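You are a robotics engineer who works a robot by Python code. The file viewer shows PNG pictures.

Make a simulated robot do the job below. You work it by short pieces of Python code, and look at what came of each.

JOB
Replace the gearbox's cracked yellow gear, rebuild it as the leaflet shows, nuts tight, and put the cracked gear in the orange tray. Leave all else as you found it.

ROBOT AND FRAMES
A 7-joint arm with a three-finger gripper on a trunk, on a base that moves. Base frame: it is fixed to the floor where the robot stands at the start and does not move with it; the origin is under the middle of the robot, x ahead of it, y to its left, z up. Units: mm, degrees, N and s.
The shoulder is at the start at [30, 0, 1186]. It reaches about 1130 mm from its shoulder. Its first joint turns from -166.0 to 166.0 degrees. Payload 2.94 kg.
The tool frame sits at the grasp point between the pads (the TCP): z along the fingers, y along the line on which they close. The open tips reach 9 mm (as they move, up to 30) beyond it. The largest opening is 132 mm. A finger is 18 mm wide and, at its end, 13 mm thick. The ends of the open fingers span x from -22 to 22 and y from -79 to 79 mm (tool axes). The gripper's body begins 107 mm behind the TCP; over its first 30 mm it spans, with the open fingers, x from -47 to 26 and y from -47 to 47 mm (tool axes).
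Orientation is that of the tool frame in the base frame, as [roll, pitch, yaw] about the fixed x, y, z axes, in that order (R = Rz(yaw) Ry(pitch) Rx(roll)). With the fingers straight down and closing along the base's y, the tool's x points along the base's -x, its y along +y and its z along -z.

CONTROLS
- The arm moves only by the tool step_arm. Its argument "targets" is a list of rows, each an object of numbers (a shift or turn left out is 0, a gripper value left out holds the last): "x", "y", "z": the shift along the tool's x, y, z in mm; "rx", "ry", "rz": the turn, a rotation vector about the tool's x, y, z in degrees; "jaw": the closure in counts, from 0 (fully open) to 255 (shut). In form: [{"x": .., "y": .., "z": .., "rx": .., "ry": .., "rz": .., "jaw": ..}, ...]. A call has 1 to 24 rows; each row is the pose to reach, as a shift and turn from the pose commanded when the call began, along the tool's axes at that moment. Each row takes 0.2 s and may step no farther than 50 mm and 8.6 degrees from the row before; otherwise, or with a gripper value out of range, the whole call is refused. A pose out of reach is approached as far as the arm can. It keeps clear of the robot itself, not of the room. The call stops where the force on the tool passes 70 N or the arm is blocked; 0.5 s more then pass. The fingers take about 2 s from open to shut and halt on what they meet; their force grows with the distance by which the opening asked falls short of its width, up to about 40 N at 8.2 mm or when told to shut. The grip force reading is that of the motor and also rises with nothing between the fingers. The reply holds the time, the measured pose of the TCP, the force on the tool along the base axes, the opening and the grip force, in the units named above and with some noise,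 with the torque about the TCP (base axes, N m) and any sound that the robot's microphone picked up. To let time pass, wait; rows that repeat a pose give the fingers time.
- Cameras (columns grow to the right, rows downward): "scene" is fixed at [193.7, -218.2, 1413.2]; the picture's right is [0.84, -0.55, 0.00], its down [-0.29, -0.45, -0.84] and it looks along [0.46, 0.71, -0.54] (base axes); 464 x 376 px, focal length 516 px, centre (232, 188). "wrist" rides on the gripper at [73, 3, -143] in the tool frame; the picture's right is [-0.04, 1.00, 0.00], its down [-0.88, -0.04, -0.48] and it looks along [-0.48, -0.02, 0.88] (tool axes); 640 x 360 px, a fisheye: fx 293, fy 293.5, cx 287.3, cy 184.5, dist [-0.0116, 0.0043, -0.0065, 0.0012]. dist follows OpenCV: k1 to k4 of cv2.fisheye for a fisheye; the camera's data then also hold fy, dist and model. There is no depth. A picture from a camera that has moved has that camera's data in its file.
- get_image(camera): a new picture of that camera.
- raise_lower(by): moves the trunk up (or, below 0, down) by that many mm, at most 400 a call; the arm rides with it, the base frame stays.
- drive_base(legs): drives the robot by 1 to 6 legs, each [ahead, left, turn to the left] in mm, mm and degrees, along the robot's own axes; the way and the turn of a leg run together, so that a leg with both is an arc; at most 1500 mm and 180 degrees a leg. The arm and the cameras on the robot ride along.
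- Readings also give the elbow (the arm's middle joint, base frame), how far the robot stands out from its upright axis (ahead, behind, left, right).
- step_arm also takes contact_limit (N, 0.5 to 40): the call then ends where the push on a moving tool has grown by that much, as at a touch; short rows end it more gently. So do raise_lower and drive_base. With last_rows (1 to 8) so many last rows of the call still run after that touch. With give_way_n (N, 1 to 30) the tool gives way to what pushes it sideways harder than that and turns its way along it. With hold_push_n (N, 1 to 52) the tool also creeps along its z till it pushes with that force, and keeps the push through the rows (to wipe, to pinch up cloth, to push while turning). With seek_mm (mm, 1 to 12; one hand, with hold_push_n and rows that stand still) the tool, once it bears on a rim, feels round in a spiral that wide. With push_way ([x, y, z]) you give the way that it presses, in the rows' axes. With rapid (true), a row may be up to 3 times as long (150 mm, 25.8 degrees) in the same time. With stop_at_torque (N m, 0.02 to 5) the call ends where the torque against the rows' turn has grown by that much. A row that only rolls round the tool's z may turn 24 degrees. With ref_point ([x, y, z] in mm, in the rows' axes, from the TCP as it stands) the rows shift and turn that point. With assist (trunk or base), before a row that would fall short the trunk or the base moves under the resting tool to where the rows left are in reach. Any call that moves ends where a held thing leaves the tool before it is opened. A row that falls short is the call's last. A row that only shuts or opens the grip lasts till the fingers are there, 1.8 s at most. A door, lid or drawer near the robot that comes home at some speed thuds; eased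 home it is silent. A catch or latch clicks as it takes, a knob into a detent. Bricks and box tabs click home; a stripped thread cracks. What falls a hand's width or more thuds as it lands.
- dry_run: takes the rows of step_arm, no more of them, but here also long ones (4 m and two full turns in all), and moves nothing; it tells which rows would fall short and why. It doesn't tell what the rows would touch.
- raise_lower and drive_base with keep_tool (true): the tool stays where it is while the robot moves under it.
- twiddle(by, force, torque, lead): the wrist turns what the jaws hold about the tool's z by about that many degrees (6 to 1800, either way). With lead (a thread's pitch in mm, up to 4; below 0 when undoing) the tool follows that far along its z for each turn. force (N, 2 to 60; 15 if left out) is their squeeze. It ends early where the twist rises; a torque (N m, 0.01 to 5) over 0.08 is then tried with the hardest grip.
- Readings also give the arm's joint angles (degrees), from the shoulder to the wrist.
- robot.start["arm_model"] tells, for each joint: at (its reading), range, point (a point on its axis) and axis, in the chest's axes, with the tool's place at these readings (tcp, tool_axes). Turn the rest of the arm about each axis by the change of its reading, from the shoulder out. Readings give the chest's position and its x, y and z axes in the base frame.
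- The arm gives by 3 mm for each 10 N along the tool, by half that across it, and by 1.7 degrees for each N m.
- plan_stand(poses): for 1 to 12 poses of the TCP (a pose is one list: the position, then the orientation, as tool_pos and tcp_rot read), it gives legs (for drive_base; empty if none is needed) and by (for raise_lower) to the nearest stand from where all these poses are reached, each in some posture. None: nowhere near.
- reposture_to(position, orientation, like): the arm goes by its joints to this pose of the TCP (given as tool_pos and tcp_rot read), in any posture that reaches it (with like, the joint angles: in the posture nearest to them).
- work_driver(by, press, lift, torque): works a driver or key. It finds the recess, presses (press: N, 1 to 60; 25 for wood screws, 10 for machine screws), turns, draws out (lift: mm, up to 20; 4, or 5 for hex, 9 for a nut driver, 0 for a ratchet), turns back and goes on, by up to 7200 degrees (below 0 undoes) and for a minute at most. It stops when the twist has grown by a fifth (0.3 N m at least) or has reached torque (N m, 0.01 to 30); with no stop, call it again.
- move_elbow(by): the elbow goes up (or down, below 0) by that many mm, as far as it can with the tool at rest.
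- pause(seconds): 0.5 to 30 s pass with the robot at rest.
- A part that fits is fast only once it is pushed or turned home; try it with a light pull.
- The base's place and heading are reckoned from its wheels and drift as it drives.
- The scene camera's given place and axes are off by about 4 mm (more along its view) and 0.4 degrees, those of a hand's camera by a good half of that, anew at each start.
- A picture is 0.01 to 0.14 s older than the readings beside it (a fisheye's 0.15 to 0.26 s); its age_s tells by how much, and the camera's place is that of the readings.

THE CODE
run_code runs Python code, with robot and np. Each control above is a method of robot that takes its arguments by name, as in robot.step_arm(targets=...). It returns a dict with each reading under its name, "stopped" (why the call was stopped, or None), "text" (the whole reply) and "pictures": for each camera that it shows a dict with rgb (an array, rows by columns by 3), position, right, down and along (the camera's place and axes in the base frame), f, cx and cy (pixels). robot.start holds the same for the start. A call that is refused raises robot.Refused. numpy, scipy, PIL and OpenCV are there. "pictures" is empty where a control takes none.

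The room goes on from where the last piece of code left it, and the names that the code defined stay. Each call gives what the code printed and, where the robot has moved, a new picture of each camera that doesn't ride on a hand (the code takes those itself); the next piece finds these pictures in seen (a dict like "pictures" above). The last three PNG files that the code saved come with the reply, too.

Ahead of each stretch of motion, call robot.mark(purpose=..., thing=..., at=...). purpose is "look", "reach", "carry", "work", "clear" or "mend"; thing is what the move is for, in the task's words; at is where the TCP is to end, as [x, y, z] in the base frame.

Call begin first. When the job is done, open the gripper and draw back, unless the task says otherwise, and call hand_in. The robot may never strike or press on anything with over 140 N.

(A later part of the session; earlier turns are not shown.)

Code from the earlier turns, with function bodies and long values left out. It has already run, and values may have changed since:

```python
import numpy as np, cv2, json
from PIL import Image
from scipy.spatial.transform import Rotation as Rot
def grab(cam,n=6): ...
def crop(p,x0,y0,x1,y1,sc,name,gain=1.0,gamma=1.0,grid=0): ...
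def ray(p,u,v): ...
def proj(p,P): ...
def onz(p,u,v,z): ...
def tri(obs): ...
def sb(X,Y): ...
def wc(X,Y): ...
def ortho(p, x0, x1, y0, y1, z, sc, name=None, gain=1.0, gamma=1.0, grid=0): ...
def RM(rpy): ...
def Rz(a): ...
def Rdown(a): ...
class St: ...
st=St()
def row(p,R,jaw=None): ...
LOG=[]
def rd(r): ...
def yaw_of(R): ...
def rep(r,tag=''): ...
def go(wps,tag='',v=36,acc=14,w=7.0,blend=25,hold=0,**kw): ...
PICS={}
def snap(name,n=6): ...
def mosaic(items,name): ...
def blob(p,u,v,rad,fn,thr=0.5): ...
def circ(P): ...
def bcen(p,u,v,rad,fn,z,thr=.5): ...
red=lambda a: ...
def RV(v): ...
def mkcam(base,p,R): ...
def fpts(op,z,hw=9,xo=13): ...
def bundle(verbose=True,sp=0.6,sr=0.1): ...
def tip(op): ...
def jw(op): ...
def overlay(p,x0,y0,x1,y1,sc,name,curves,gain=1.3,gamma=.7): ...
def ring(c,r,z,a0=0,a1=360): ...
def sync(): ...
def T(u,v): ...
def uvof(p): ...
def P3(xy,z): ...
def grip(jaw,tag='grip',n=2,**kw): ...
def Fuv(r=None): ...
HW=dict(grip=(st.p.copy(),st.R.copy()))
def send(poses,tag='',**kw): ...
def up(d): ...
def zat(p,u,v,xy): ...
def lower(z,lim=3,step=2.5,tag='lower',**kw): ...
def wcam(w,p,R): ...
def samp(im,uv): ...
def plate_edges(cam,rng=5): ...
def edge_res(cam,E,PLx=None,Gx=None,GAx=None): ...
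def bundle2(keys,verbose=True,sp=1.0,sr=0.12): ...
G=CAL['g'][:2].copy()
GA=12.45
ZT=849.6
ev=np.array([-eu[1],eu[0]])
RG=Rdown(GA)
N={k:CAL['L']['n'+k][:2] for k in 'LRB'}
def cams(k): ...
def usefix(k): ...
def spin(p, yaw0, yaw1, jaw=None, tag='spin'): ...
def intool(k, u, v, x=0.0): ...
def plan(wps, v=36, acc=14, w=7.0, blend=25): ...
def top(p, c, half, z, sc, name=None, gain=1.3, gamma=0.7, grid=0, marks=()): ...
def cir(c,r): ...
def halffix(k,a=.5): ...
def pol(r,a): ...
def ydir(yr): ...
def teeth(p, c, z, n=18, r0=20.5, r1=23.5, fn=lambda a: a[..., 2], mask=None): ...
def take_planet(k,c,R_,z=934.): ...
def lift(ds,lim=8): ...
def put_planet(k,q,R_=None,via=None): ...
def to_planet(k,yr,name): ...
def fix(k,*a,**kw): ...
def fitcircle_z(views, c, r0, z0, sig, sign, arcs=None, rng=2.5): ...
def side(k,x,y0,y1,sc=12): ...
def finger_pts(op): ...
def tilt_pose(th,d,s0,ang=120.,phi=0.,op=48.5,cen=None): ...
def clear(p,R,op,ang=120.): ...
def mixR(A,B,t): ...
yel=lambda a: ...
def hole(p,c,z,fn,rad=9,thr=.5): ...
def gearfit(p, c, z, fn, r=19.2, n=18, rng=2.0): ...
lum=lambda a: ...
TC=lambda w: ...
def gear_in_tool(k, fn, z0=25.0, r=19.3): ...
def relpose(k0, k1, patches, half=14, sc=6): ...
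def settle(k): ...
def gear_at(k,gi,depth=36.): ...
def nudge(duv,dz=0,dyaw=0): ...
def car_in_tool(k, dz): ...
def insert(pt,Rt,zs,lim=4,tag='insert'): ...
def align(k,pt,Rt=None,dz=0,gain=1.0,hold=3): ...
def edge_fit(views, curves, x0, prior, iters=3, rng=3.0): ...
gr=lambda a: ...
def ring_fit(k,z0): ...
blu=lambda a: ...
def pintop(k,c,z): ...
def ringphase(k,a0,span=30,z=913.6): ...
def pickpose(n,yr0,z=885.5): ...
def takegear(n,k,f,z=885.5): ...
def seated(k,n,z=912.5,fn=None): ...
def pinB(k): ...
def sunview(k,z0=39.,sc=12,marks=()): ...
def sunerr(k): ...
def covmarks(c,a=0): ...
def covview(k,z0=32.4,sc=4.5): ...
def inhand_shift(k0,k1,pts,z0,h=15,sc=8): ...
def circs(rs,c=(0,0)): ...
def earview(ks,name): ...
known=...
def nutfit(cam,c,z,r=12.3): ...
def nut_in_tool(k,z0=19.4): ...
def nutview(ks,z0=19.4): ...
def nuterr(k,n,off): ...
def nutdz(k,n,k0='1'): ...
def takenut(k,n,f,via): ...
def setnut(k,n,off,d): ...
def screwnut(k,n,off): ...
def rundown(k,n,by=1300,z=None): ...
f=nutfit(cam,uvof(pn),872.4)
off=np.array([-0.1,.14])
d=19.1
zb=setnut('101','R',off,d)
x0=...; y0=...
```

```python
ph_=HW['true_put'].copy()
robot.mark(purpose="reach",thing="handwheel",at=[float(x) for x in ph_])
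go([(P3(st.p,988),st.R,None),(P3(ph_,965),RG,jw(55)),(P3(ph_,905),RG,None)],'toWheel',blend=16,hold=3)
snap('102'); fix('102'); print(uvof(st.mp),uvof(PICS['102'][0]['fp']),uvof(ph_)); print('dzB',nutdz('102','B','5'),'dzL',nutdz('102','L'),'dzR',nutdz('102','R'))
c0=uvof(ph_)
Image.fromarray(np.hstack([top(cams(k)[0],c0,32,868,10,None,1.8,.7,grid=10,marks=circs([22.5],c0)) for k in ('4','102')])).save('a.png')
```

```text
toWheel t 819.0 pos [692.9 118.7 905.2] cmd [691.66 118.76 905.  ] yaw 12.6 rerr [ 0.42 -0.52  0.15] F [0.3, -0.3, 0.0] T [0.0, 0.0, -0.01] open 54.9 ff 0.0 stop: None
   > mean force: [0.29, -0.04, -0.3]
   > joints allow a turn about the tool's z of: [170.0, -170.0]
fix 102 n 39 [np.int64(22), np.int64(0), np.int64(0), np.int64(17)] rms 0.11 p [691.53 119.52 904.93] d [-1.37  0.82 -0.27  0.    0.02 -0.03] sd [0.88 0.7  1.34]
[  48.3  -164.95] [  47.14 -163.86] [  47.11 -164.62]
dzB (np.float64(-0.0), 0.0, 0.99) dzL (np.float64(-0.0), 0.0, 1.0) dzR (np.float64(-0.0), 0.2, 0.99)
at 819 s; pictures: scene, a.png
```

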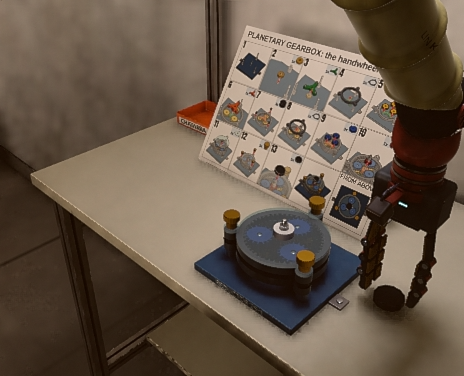

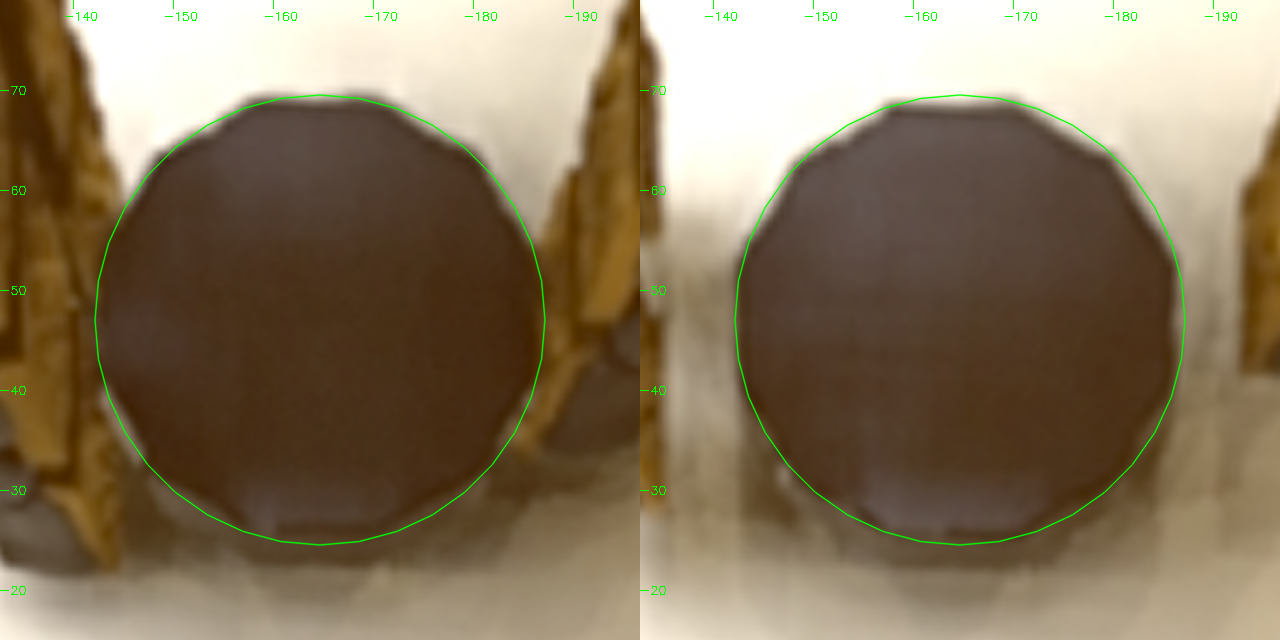

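```python
st.R=PICS['102'][0]['fR'].copy()
p1,_=nudge((-0.7,-0.1)); p1[2]=885.5
go([(p1,RG,None)],'down',v=12,acc=8,hold=1); grip(jw(33)); snap('103'); fix('103')
Rc=Rdown(GA+9.8); pc=P3(T(-0.3,-0.6),975.)
robot.mark(purpose="carry",thing="handwheel",at=[float(x) for x in pc])
go([(P3(st.p,985),st.R,None),(P3(pc,1000),Rc,None),(P3(pc,989),Rc,None)],'carryWheel',blend=24,hold=3)
snap('104'); fix('104'); w=PICS['104'][0]; print(uvof(w['fp']),yaw_of(w['fR'])-GA,Rot.from_matrix(w['fR']@Rc.T).as_rotvec(degrees=True))
def whview(k,z0=18.): return top(wcam(PICS[k][0],P3(G,900.),RG),(0,0),30,900-z0,8,None,1.8,.7,grid=10,marks=circs([22.5]))
Image.fromarray(np.vstack([np.hstack([whview(k) for k in kk]) for kk in (('2','3'),('103','104'))])).save('a.png')
print(inhand_shift('4','103',[np.array([17.,0]),np.array([14.,8]),np.array([14.,-8])],18.,h=9))
print(inhand_shift('3','104',[np.array([17.,0]),np.array([14.,8]),np.array([14.,-8])],18.,h=9))
crop(w,140,30,440,300,4,'b.png',1.3,.7)
```

```text
down t 820.1 pos [690.5 117.5 885.8] cmd [691.   118.52 885.5 ] yaw 12.7 rerr [-0.24  0.15  0.25] F [0.4, 0.6, 0.6] T [-0.01, 0.01, -0.01] open 54.9 ff 0.0 stop: None
   > joints allow a turn about the tool's z of: [170.0, -170.0]
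grip t 821.5 pos [691.9 118.  885.4] cmd [691.   118.52 885.5 ] yaw 12.7 rerr [-0.24  0.15  0.25] F [-0.2, -0.6, 0.1] T [0.04, 0.03, -0.03] open 43.9 ff 37.3 stop: None
   > mean force: [-0.01, -0.1, 0.15]
   > joints allow a turn about the tool's z of: [170.0, -170.0]
fix 103 n 47 [np.int64(26), np.int64(0), np.int64(1), np.int64(20)] rms 0.10 p [692.14 119.27 884.19] d [ 0.24  1.27 -1.21 -0.07  0.   -0.12] sd [0.81 0.66 1.23]
carryWheel t 824.7 pos [610.2 267.6 989.2] cmd [610.01 268.71 989.  ] yaw 22.3 rerr [-0.21  0.24  0.05] F [-0.6, 0.7, -0.3] T [-0.01, 0.03, 0.0] open 43.9 ff 36.8 stop: None
   > mean force: [-0.03, 0.15, -0.32]
   > joints allow a turn about the tool's z of: [170.0, -170.0]
fix 104 n 130 [np.int64(9), np.int64(63), np.int64(17), np.int64(41)] rms 0.13 p [609.29 268.09 988.89] d [-0.91  0.49 -0.31 -0.01 -0.05 -0.11] sd [0.32 0.39 0.22]
[-1.13 -1.05] 9.742346142791153 [-0.22  0.19 -0.06]
[(0.25, 0.0, 1.0), (0.125, 0.0, 1.0), (0.125, 0.0, 1.0)]
[(0.25, -0.625, 0.93), (-0.25, 0.125, 0.98), (0.0, 0.0, 0.97)]
at 825 s; pictures: scene, a.png, b.png
```

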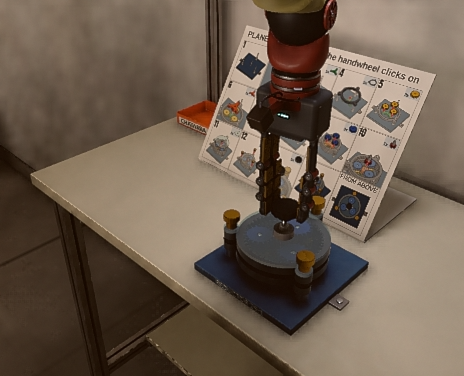

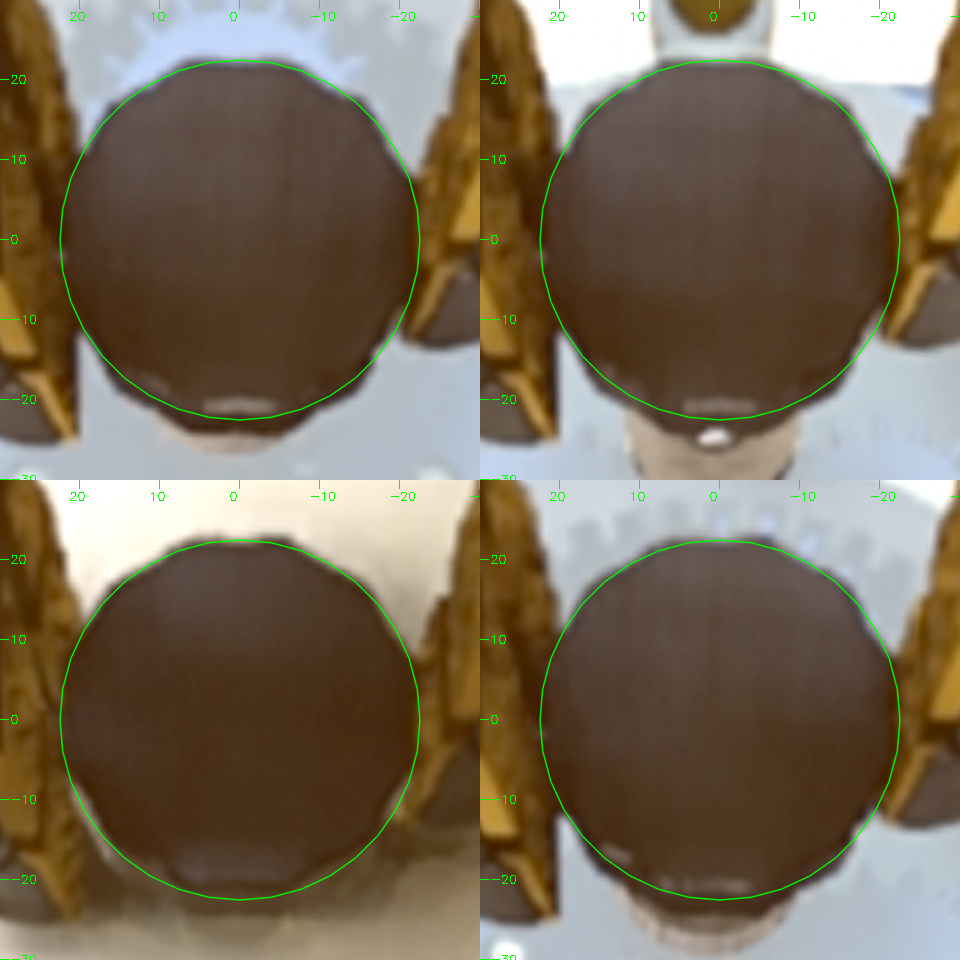

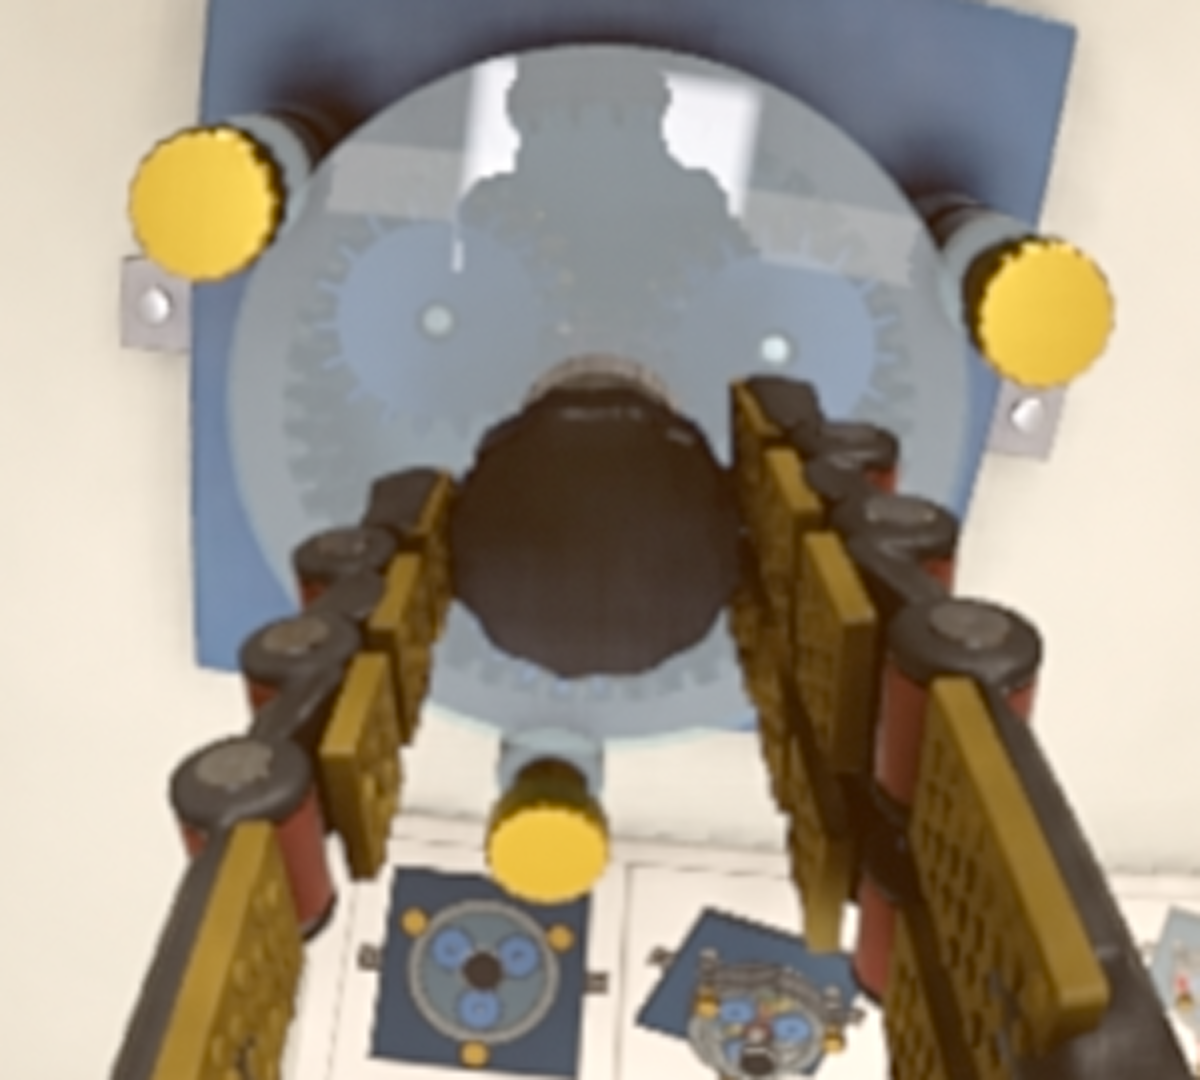

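```python
ims=[top(cams(k)[0],(0,0),12,945,14,None,1.,1.,grid=5,marks=circs([2.6,3.75])) for k in ('17','95','100h','101t')]
Image.fromarray(np.hstack(ims)).save('a.png')
for k in ('17','95','100h','100t','101t','98','99'):
    try: print(k,pintop(k,np.zeros(2),945)[:2])
    except Exception as e: print(k,'fail')
```

```text
17 (array([-0.23, -0.33]), np.float32(1.914083))
95 (array([-0.76,  0.38]), np.float32(0.59974164))
100h (array([6.22, 6.81]), np.float32(3.412016))
100t (array([-4.3 , -1.19]), np.float32(1.0164083))
101t (array([-6.46,  0.67]), np.float32(1.2815248))
98 (array([-6.69, -0.53]), np.float32(2.5833333))
99 (array([-1.19, -5.62]), np.float32(2.8130496))
at 825 s; pictures: a.png
```

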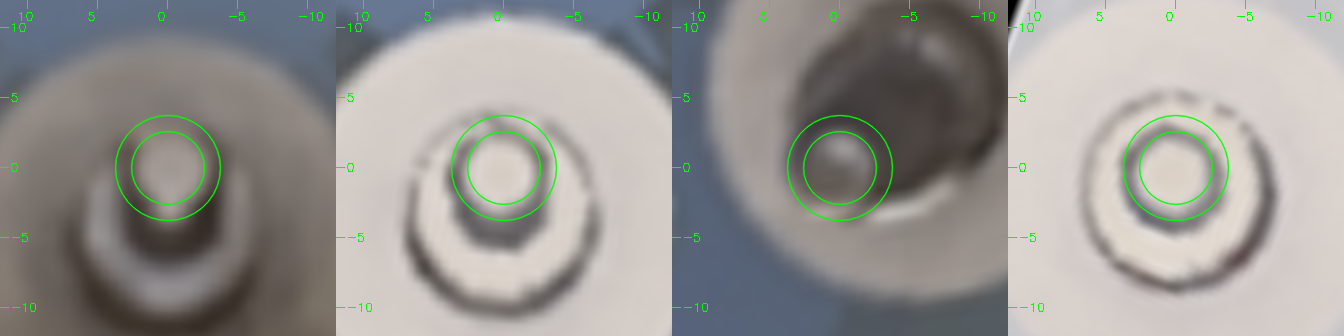

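```python
tg=np.array([-0.5,-0.15])
p1,R1=nudge((tg-uvof(PICS['104'][0]['fp']))*.9,-4.5)
send([(p1,R1,None)]*4,'align'); snap('105'); fix('105'); e=tg-uvof(PICS['105'][0]['fp']); print(e)
if np.hypot(*e)<1.2:
    p1,R1=nudge(e*.7)
    insert(p1,R1,[983,981.5,980,978.5,977,975.5,974],lim=4)
    settle('106'); print(Fuv(),uvof(PICS['106'][0]['fp']))
```

```text
align t 825.6 pos [610.2 270.5 983.9] cmd [610.39 269.62 984.5 ] yaw 22.3 rerr [-0.21  0.24  0.05] F [0.3, 0.6, -0.3] T [0.0, 0.0, 0.01] open 43.9 ff 37.8 stop: None
   > mean force: [-0.02, 0.12, -0.41]
   > joints allow a turn about the tool's z of: [170.0, -170.0]
fix 105 n 118 [np.int64(11), np.int64(49), np.int64(17), np.int64(41)] rms 0.13 p [609.81 269.57 984.33] d [-0.39 -0.93  0.43 -0.04 -0.06 -0.11] sd [0.31 0.39 0.21]
[-0.19 -0.44]
insert t 827.2 pos [610.6 269.  975.4] cmd [610.32 269.29 974.  ] yaw 22.3 rerr [-0.17  0.15  0.05] F [-1.0, -0.3, 2.9] T [-0.02, 0.03, 0.01] open 43.9 ff 37.9 stop: None
   > joints allow a turn about the tool's z of: [170.0, -170.0]
fix 106 n 113 [np.int64(10), np.int64(44), np.int64(18), np.int64(41)] rms 0.16 p [610.03 269.15 974.69] d [-0.37 -0.15  1.19 -0.06 -0.04 -0.14] sd [0.28 0.38 0.2 ]
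[-0.55 -0.08  2.13] [-0.18 -0.17]
at 828 s; pictures: scene
```

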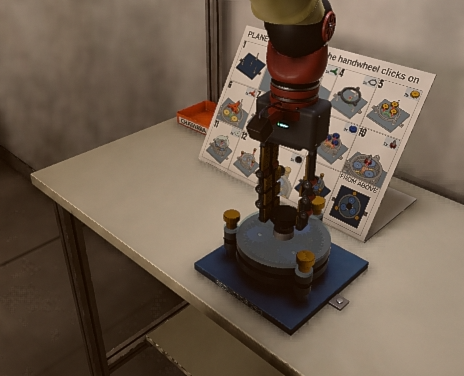

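```python
robot.mark(purpose="work",thing="handwheel",at=[610.0,269.1,974.])
send([(st.p,st.R,None)]*7,'press',hold_push_n=20)
snap('107'); fix('107'); print(Fuv())
print(inhand_shift('106','107',[np.array([17.,0]),np.array([14.,8]),np.array([14.,-8])],18.,h=9))
```

```text
press t 829.3 pos [610.5 269.3 973.5] cmd [610.32 269.29 973.5 ] yaw 22.3 rerr [-0.21  0.24  0.05] F [-5.1, -1.6, 20.2] T [-0.05, 0.15, 0.0] open 43.9 ff 37.1 stop: None
   > mean force: [-3.26, -0.94, 17.38]
   > joints allow a turn about the tool's z of: [170.0, -170.0]
fix 107 n 113 [np.int64(10), np.int64(44), np.int64(18), np.int64(41)] rms 0.16 p [610.09 269.23 974.57] d [-0.41 -0.07  1.07 -0.05 -0.02 -0.14] sd [0.28 0.37 0.2 ]
[-3.39 -0.22 17.38]
[(0.0, 0.0, 1.0), (0.0, 0.0, 1.0), (0.0, 0.0, 1.0)]
at 829 s; pictures: scene
```

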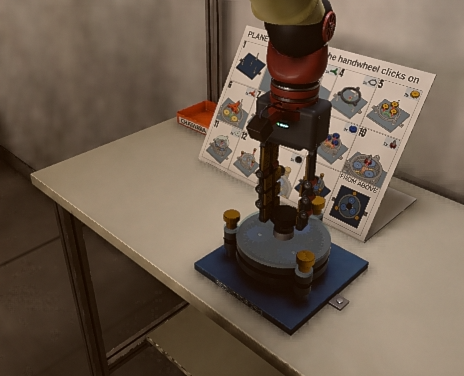

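```python
print([ (r['t'],l) for r in LOG for l in r['text'].split('\n') if 'heard' in l])
print(LOG[-1]['text'])
s=cams('107')[1]; c=proj(s,np.array([P3(G,945)]))[0]; x0,y0=int(c[0]-26),int(c[1]-24)
Image.fromarray(np.hstack([crop(PICS[k][1],x0,y0,x0+52,y0+48,10,'t.png',2.2,.6) for k in ('0','2','107')])).save('a.png')
Image.fromarray(np.hstack([top(cams(k)[0],(0,0),32,957,10,None,1.8,.7,grid=10,marks=circs([22.5])) for k in ('1','2','107')])).save('b.png')
```

```text
[(9.3, 'heard: pop'), (827.7, 'heard: snap')]
t: 829.3
tool_pos: [610.5, 269.3, 973.5]
tcp_rot: [-179.9, -0.3, -157.7]
ft_force: [-5.1, -1.6, 20.2]
mean force: [-3.26, -0.94, 17.38]
ft_torque: [-0.05, 0.15, 0.0]
opening: 43.9
finger_force: 37.1
joint angles: [-24.8, 25.2, 28.8, 77.3, -0.1, 48.9, 2.7]
elbow: [304.9, 126.8, 1482.7]
joints allow a turn about the tool's z of: [170.0, -170.0]
trunk travel left (down, up): [-250.0, 290.0]
robot x, y, heading: [1.0, 0.2, 0.1]
stands out: [676.0, 270.0, 329.0, 270.0]
chest position: [2.7, 1.4, 1186.6]
chest axes: [[1.0, -0.0001, -0.0022], [0.0, 1.0, -0.0018], [0.0022, 0.0018, 1.0]]
at 829 s; pictures: t.png, a.png, b.png
```

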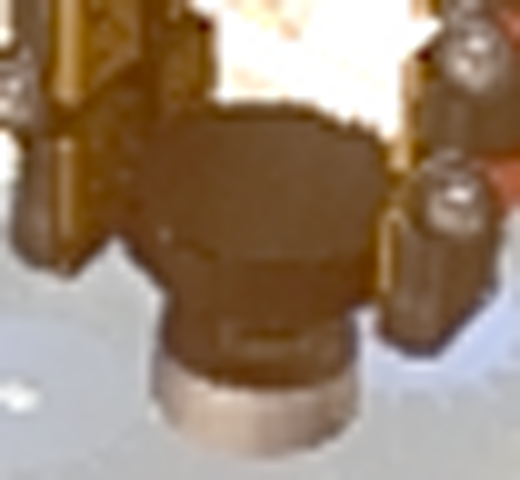

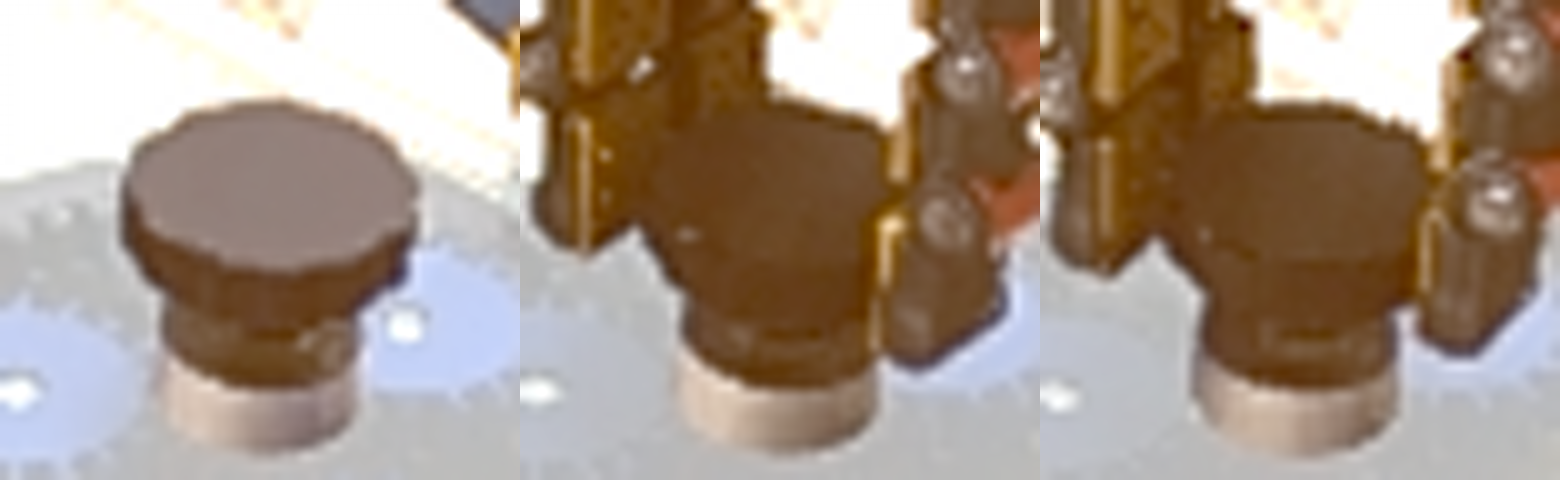

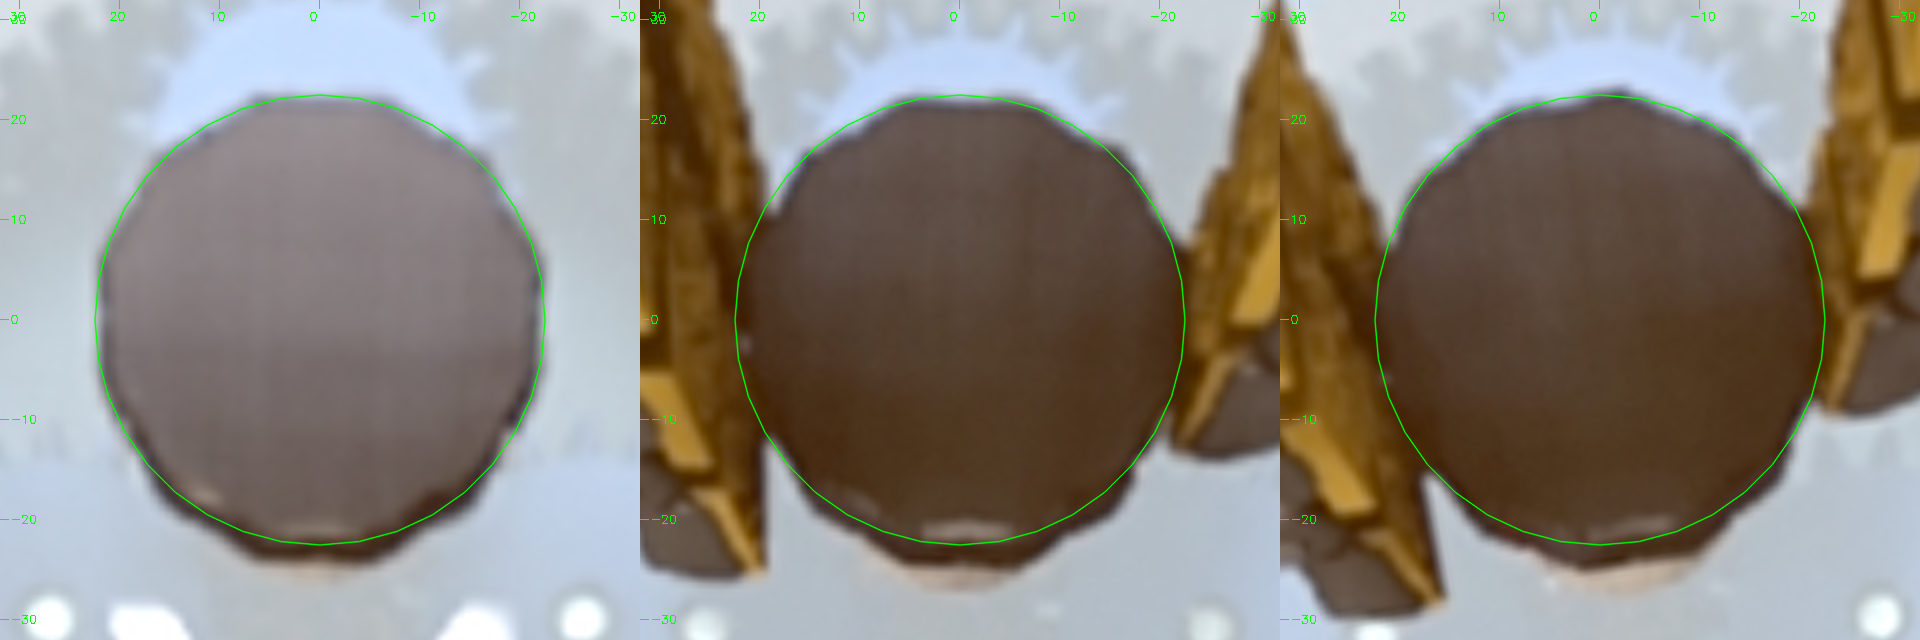

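```python
robot.mark(purpose="work",thing="handwheel",at=[610.0,269.1,977.])
p0=st.p.copy()
send([(p0+[0,0,d],st.R,None) for d in (2.5,5,5.8,5.8,5.8)],'ease'); print(Fuv()); snap('108'); fix('108')
lift([1,2,3,4,5],lim=2.5); settle('109'); print(Fuv(),[l for l in st.last['text'].split('\n') if 'heard' in l])
```

```text
ease t 830.4 pos [610.5 269.2 973.5] cmd [610.32 269.29 979.3 ] yaw 22.3 rerr [-0.21  0.24  0.05] F [-2.5, -0.1, 9.0] T [-0.02, 0.11, -0.02] open 43.9 ff 37.2 stop: None
   > mean force: [-3.15, 0.07, 9.57]
   > joints allow a turn about the tool's z of: [170.0, -170.0]
[-3.06  0.75  9.57]
fix 108 n 115 [np.int64(10), np.int64(46), np.int64(18), np.int64(41)] rms 0.15 p [610.02 269.17 974.63] d [-0.48 -0.03  1.13 -0.04 -0.01 -0.12] sd [0.27 0.37 0.2 ]
lift t 832.5 pos [611.1 268.9 974.9] cmd [611.1 268.9 974.9] yaw 22.3 rerr [-0.17  0.15  0.05] F [1.5, 0.8, -1.7] T [0.06, -0.06, -0.01] open 43.9 ff 37.0 stop: stopped in row 5: the force on the tool changed by as much as was asked; the commanded pose now lies on the row's line, as far along as the tool got
   > joints allow a turn about the tool's z of: [170.0, -170.0]
   > stopped in row 5: the force on the tool changed by as much as was asked; the commanded pose now lies on the row's line, as far along as the tool got
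fix 109 n 113 [np.int64(10), np.int64(45), np.int64(17), np.int64(41)] rms 0.17 p [609.93 268.99 975.44] d [-1.57 -0.11  0.54 -0.05 -0.04 -0.13] sd [0.29 0.38 0.2 ]
[ 0.07  0.02 -1.58] []
at 833 s; pictures: scene
```

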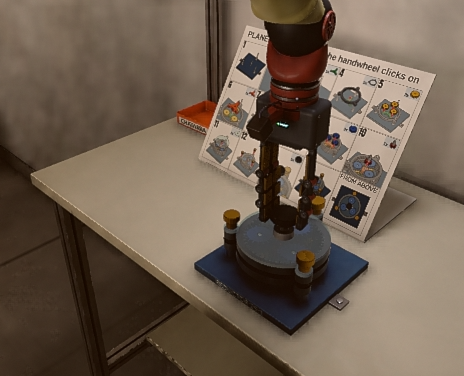

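```python
ct=uvof(np.array([790,795.])); print(ct)
for k in PICS:
    w=cams(k)[0]; d=np.array([790,795,860.])-np.array(w['position']); d/=np.linalg.norm(d)
    uv=proj(w,np.array([[790,795,860.]]))[0]
    if d@np.array(w['along'])>.3 and 0<uv[0]<640 and 0<uv[1]<330: print(k,uv.round(),np.round(w['position']))
crop(PICS['109'][1],150,70,260,180,9,'a.png',1.5,.7,10)
top(cams('109')[1],(100,350),420,ZT,1.3,'b.png',1.4,.7,grid=100)
```

```text
[288.92 474.51]
0 [511. 265.] [ 344.  277. 1237.]
1 [524. 267.] [ 530.  254. 1167.]
2 [539. 277.] [ 538.  255. 1115.]
3 [529. 264.] [ 538.  255. 1156.]
4 [612. 271.] [ 619.  105. 1026.]
5 [547. 280.] [ 514.  177. 1130.]
9 [554. 239.] [ 617.  274. 1128.]
13 [503. 296.] [ 483.  318. 1129.]
17 [535. 275.] [ 536.  257. 1127.]
18 [547. 283.] [ 537.  256. 1092.]
19 [534. 268.] [ 538.  256. 1138.]
20 [618. 282.] [ 572.  -55. 1027.]
21 [536. 275.] [ 535.  255. 1128.]
22 [545. 286.] [ 538.  257. 1092.]
23 [535. 272.] [ 538.  257. 1133.]
24 [495. 330.] [ 499.  415. 1040.]
28 [  7. 257.] [ 478.  545. 1020.]
29 [ 64. 307.] [ 622.  234. 1103.]
gL [ 57. 319.] [ 623.  234. 1073.]
30 [ 61. 311.] [ 624.  234. 1092.]
aB [517. 302.] [ 577.  250. 1101.]
gB [523. 314.] [ 577.  252. 1075.]
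36 [569.  38.] [ 618.  264. 1099.]
37 [577.  24.] [ 616.  265. 1068.]
38 [578.  24.] [ 617.  265. 1068.]
39 [570.  31.] [ 616.  266. 1093.]
55 [ 18. 245.] [ 479.  544. 1046.]
56 [  8. 257.] [ 480.  545. 1022.]
65 [ 77. 321.] [ 618.  229. 1096.]
66 [ 77. 323.] [ 617.  231. 1093.]
67 [ 76. 326.] [ 618.  230. 1086.]
68 [ 76. 327.] [ 618.  230. 1087.]
75 [526. 298.] [ 576.  254. 1095.]
76 [526. 299.] [ 575.  256. 1093.]
77 [528. 302.] [ 575.  254. 1086.]
78 [528. 301.] [ 576.  255. 1086.]
79 [488. 316.] [ 497.  415. 1070.]
81 [506. 311.] [ 542.  243. 1108.]
82 [506. 312.] [ 541.  244. 1105.]
83 [510. 317.] [ 542.  244. 1092.]
84 [509. 318.] [ 541.  245. 1092.]
85 [616. 278.] [ 575.  -56. 1041.]
86 [618. 282.] [ 573.  -55. 1027.]
87 [538. 272.] [ 539.  255. 1128.]
88 [540. 275.] [ 538.  256. 1118.]
89 [540. 276.] [ 538.  256. 1115.]
90 [540. 276.] [ 537.  256. 1116.]
91 [546. 283.] [ 537.  256. 1094.]
92 [546. 283.] [ 536.  255. 1092.]
101tx [595. 242.] [ 511.  194. 1100.]
102 [605. 265.] [ 618.  105. 1045.]
103 [613. 274.] [ 620.  106. 1025.]
104 [503. 306.] [ 541.  243. 1130.]
105 [504. 307.] [ 541.  245. 1125.]
106 [506. 311.] [ 541.  244. 1115.]
107 [506. 311.] [ 541.  244. 1115.]
108 [506. 311.] [ 541.  244. 1115.]
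109 [506. 311.] [ 541.  244. 1116.]
at 833 s; pictures: a.png, b.png
```

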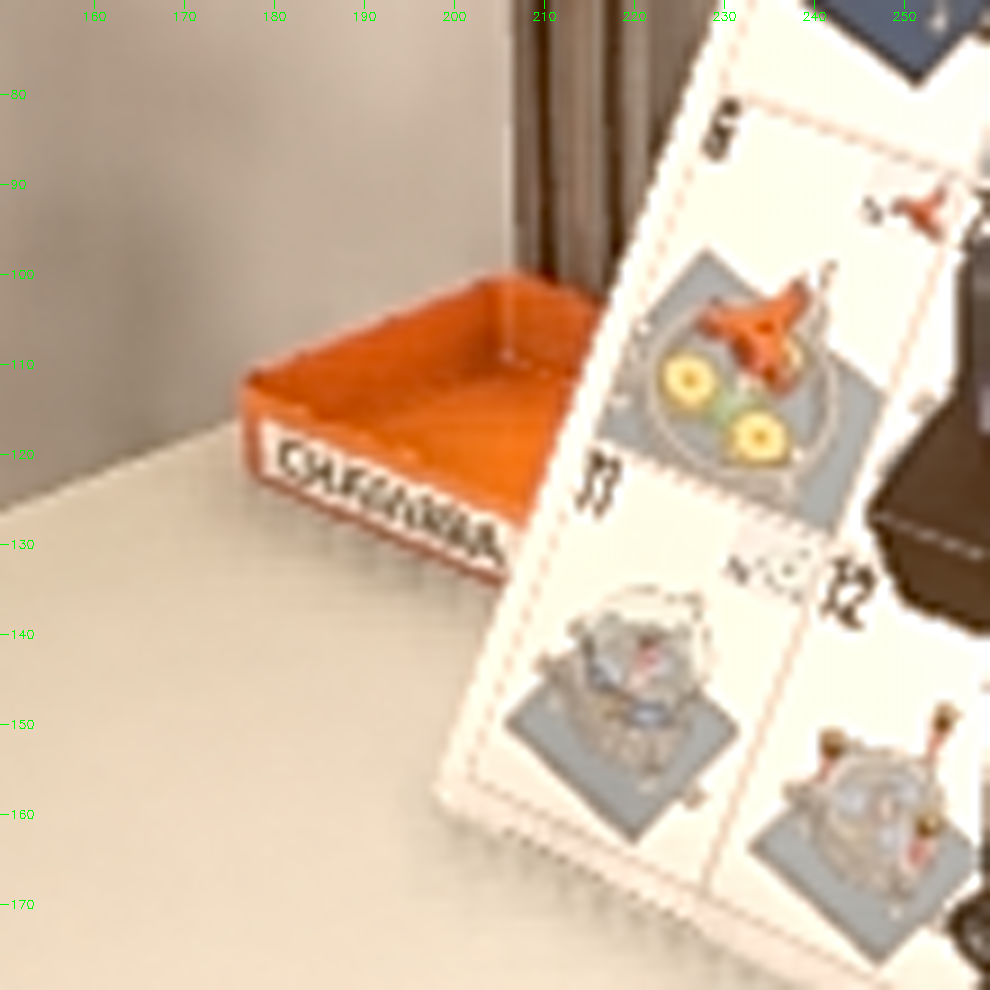

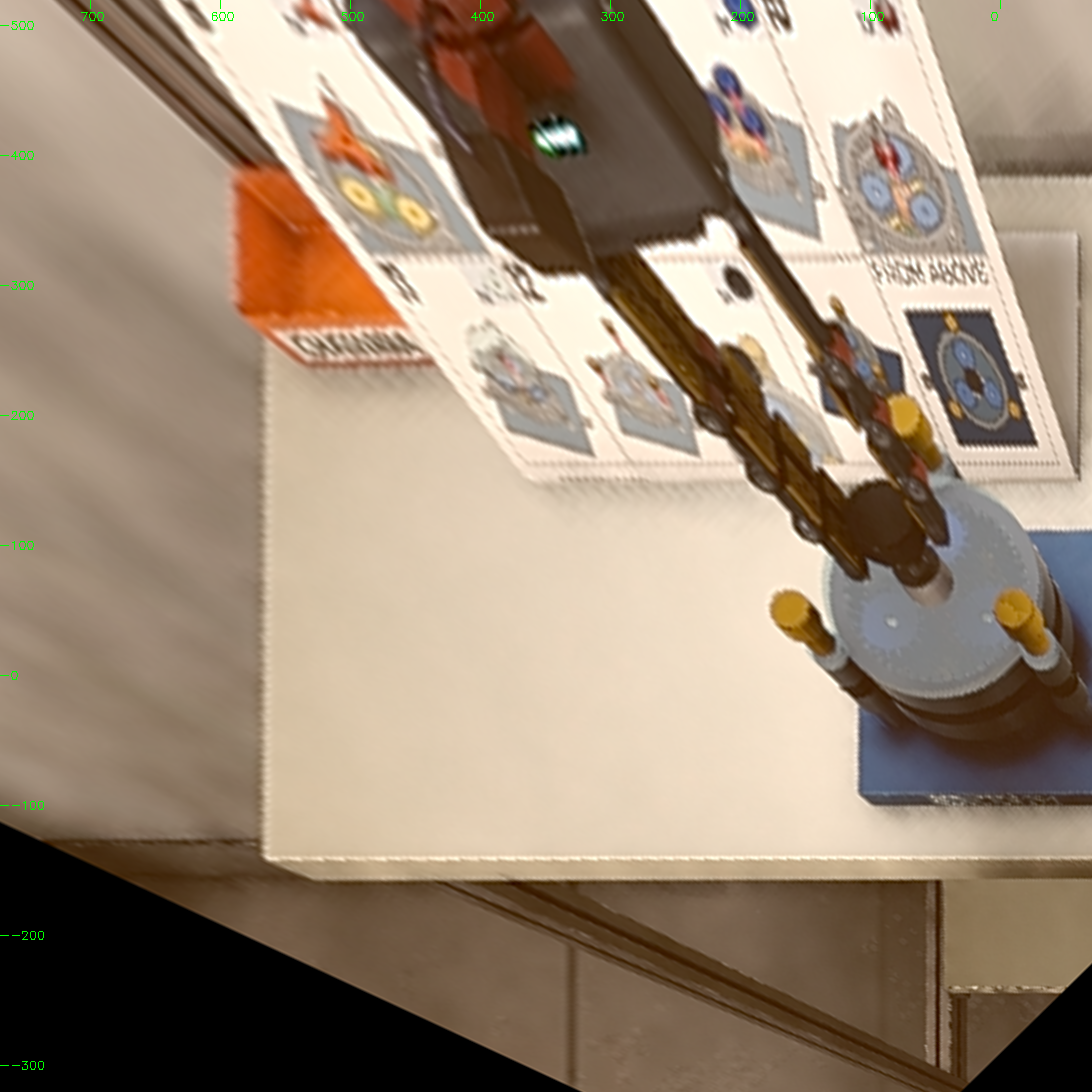

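```python
a=np.hstack([crop(PICS['55'][0],0,160,130,340,4,'t.png',1.3,.7,20),crop(PICS['13'][0],440,180,600,360,4,'t.png',1.3,.7,20),crop(PICS['0'][0],440,180,600,360,4,'t.png',1.3,.7,20)])
Image.fromarray(a).save('a.png')
Image.fromarray(np.hstack([top(cams(k)[0],(280,450),150,ZT+25,2.2,None,1.3,.7,grid=50) for k in ('55','13','79')])).save('b.png')
crop(PICS['0'][1],0,0,464,376,3,'c.png',1.4,.7,20)
```

```text
at 833 s; pictures: a.png, b.png, c.png
```

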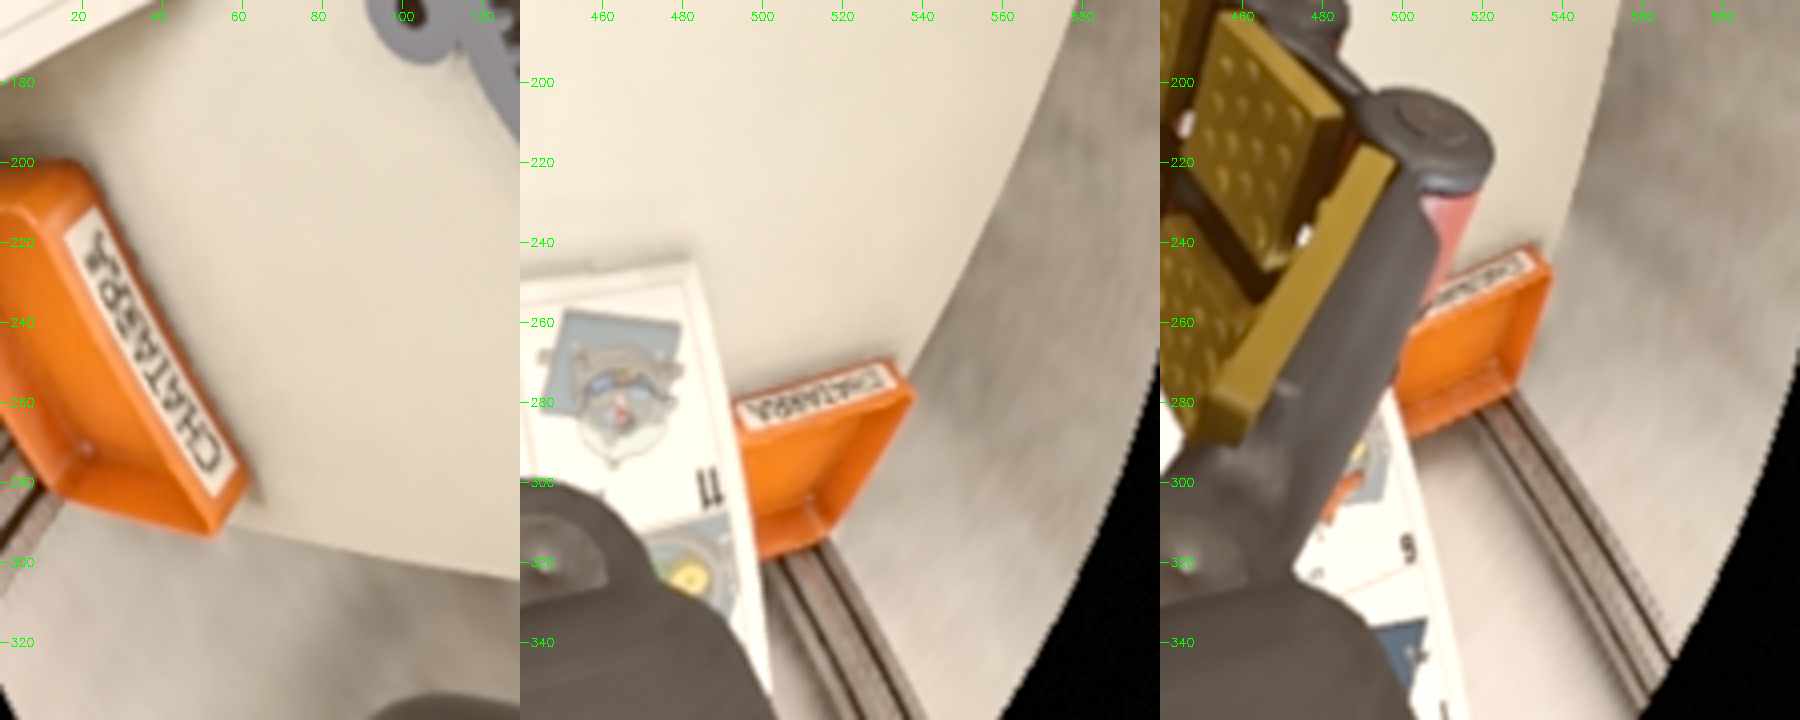

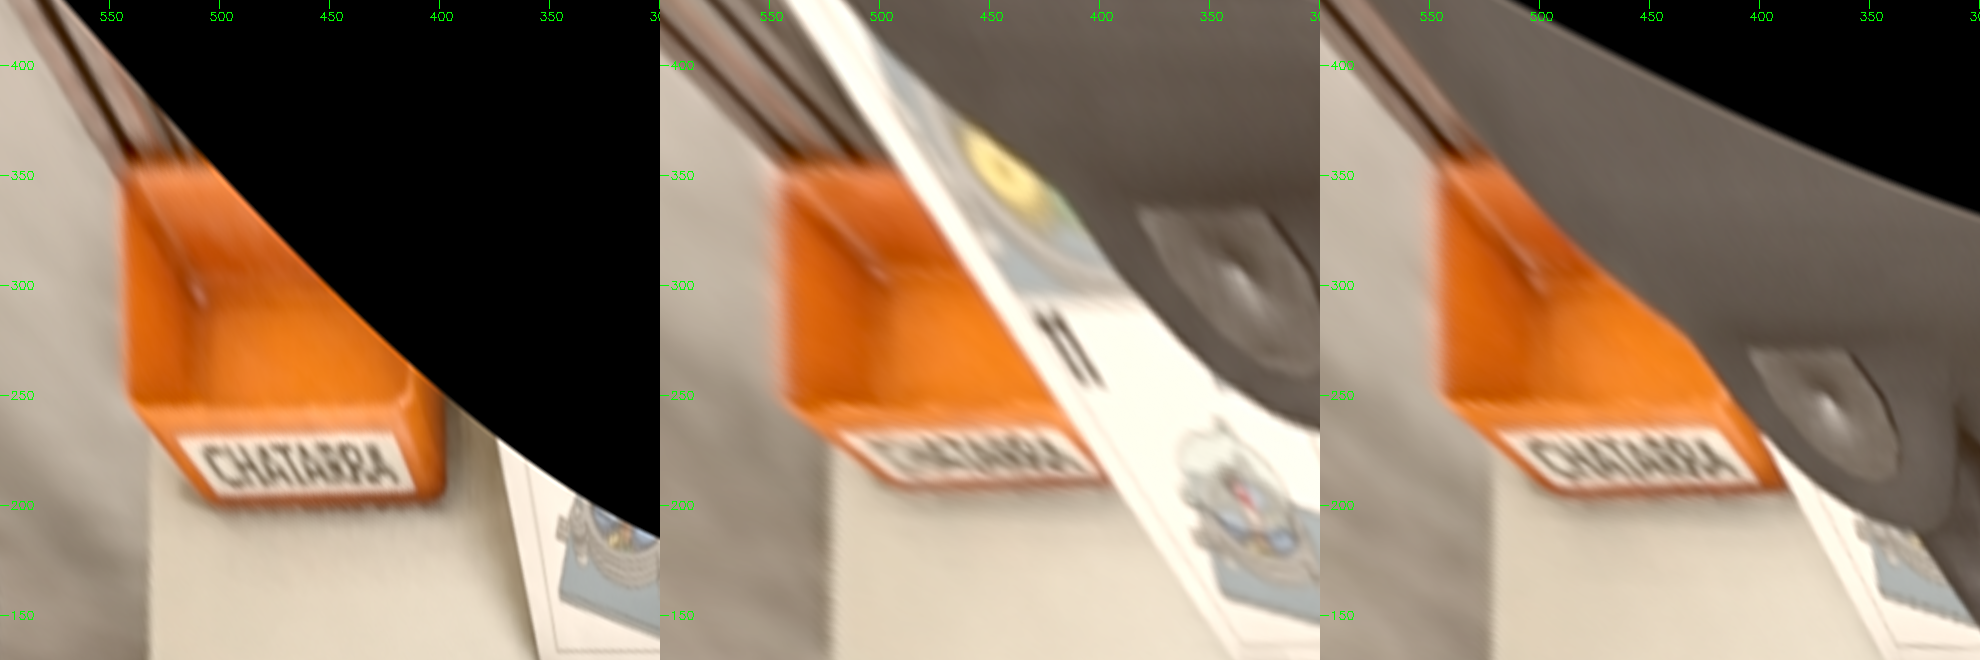

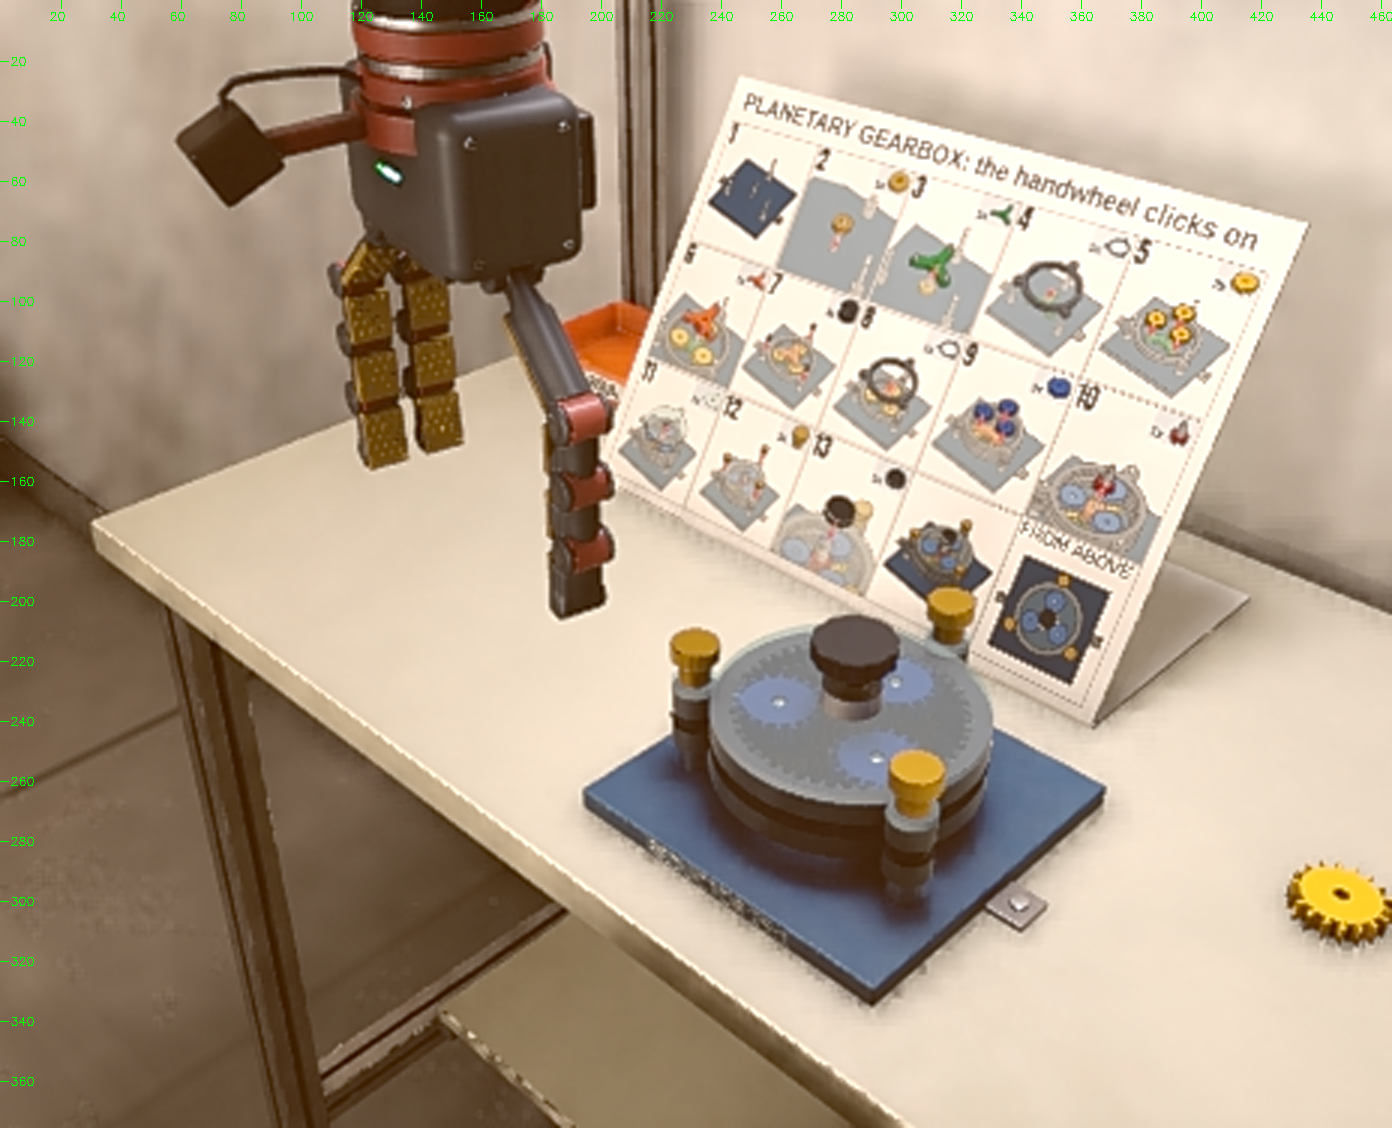

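```python
Image.fromarray(np.vstack([np.hstack([crop(PICS[k][0],0,0,640,360,1.5,'t.png',1.4,.7) for k in kk]) for kk in (('36','40'),('0','55'),('98','100t'))])).save('a.png')
S=cams('0')[1]
for nm,uv in (('TL',(246,25)),('TR',(435,74))):
    o,d=ray(S,*uv); v0={'TL':359,'TR':-61}[nm]; t=(v0-(o[:2]-G)@ev)/(d[:2]@ev); X=o+t*d; print(nm,uvof(X),X[2])
Image.fromarray(np.hstack([top(cams(k)[0],(-350,100),650,0,.7,None,1.6,.7,grid=200) for k in ('55','98')])).save('b.png')
print(uvof(np.zeros(2)))
```

```text
TL [295.61 359.  ] 1113.1436032012007
TR [293.34 -61.  ] 1114.7395200013548
[-653.89 -131.48]
at 833 s; pictures: t.png, a.png, b.png
```

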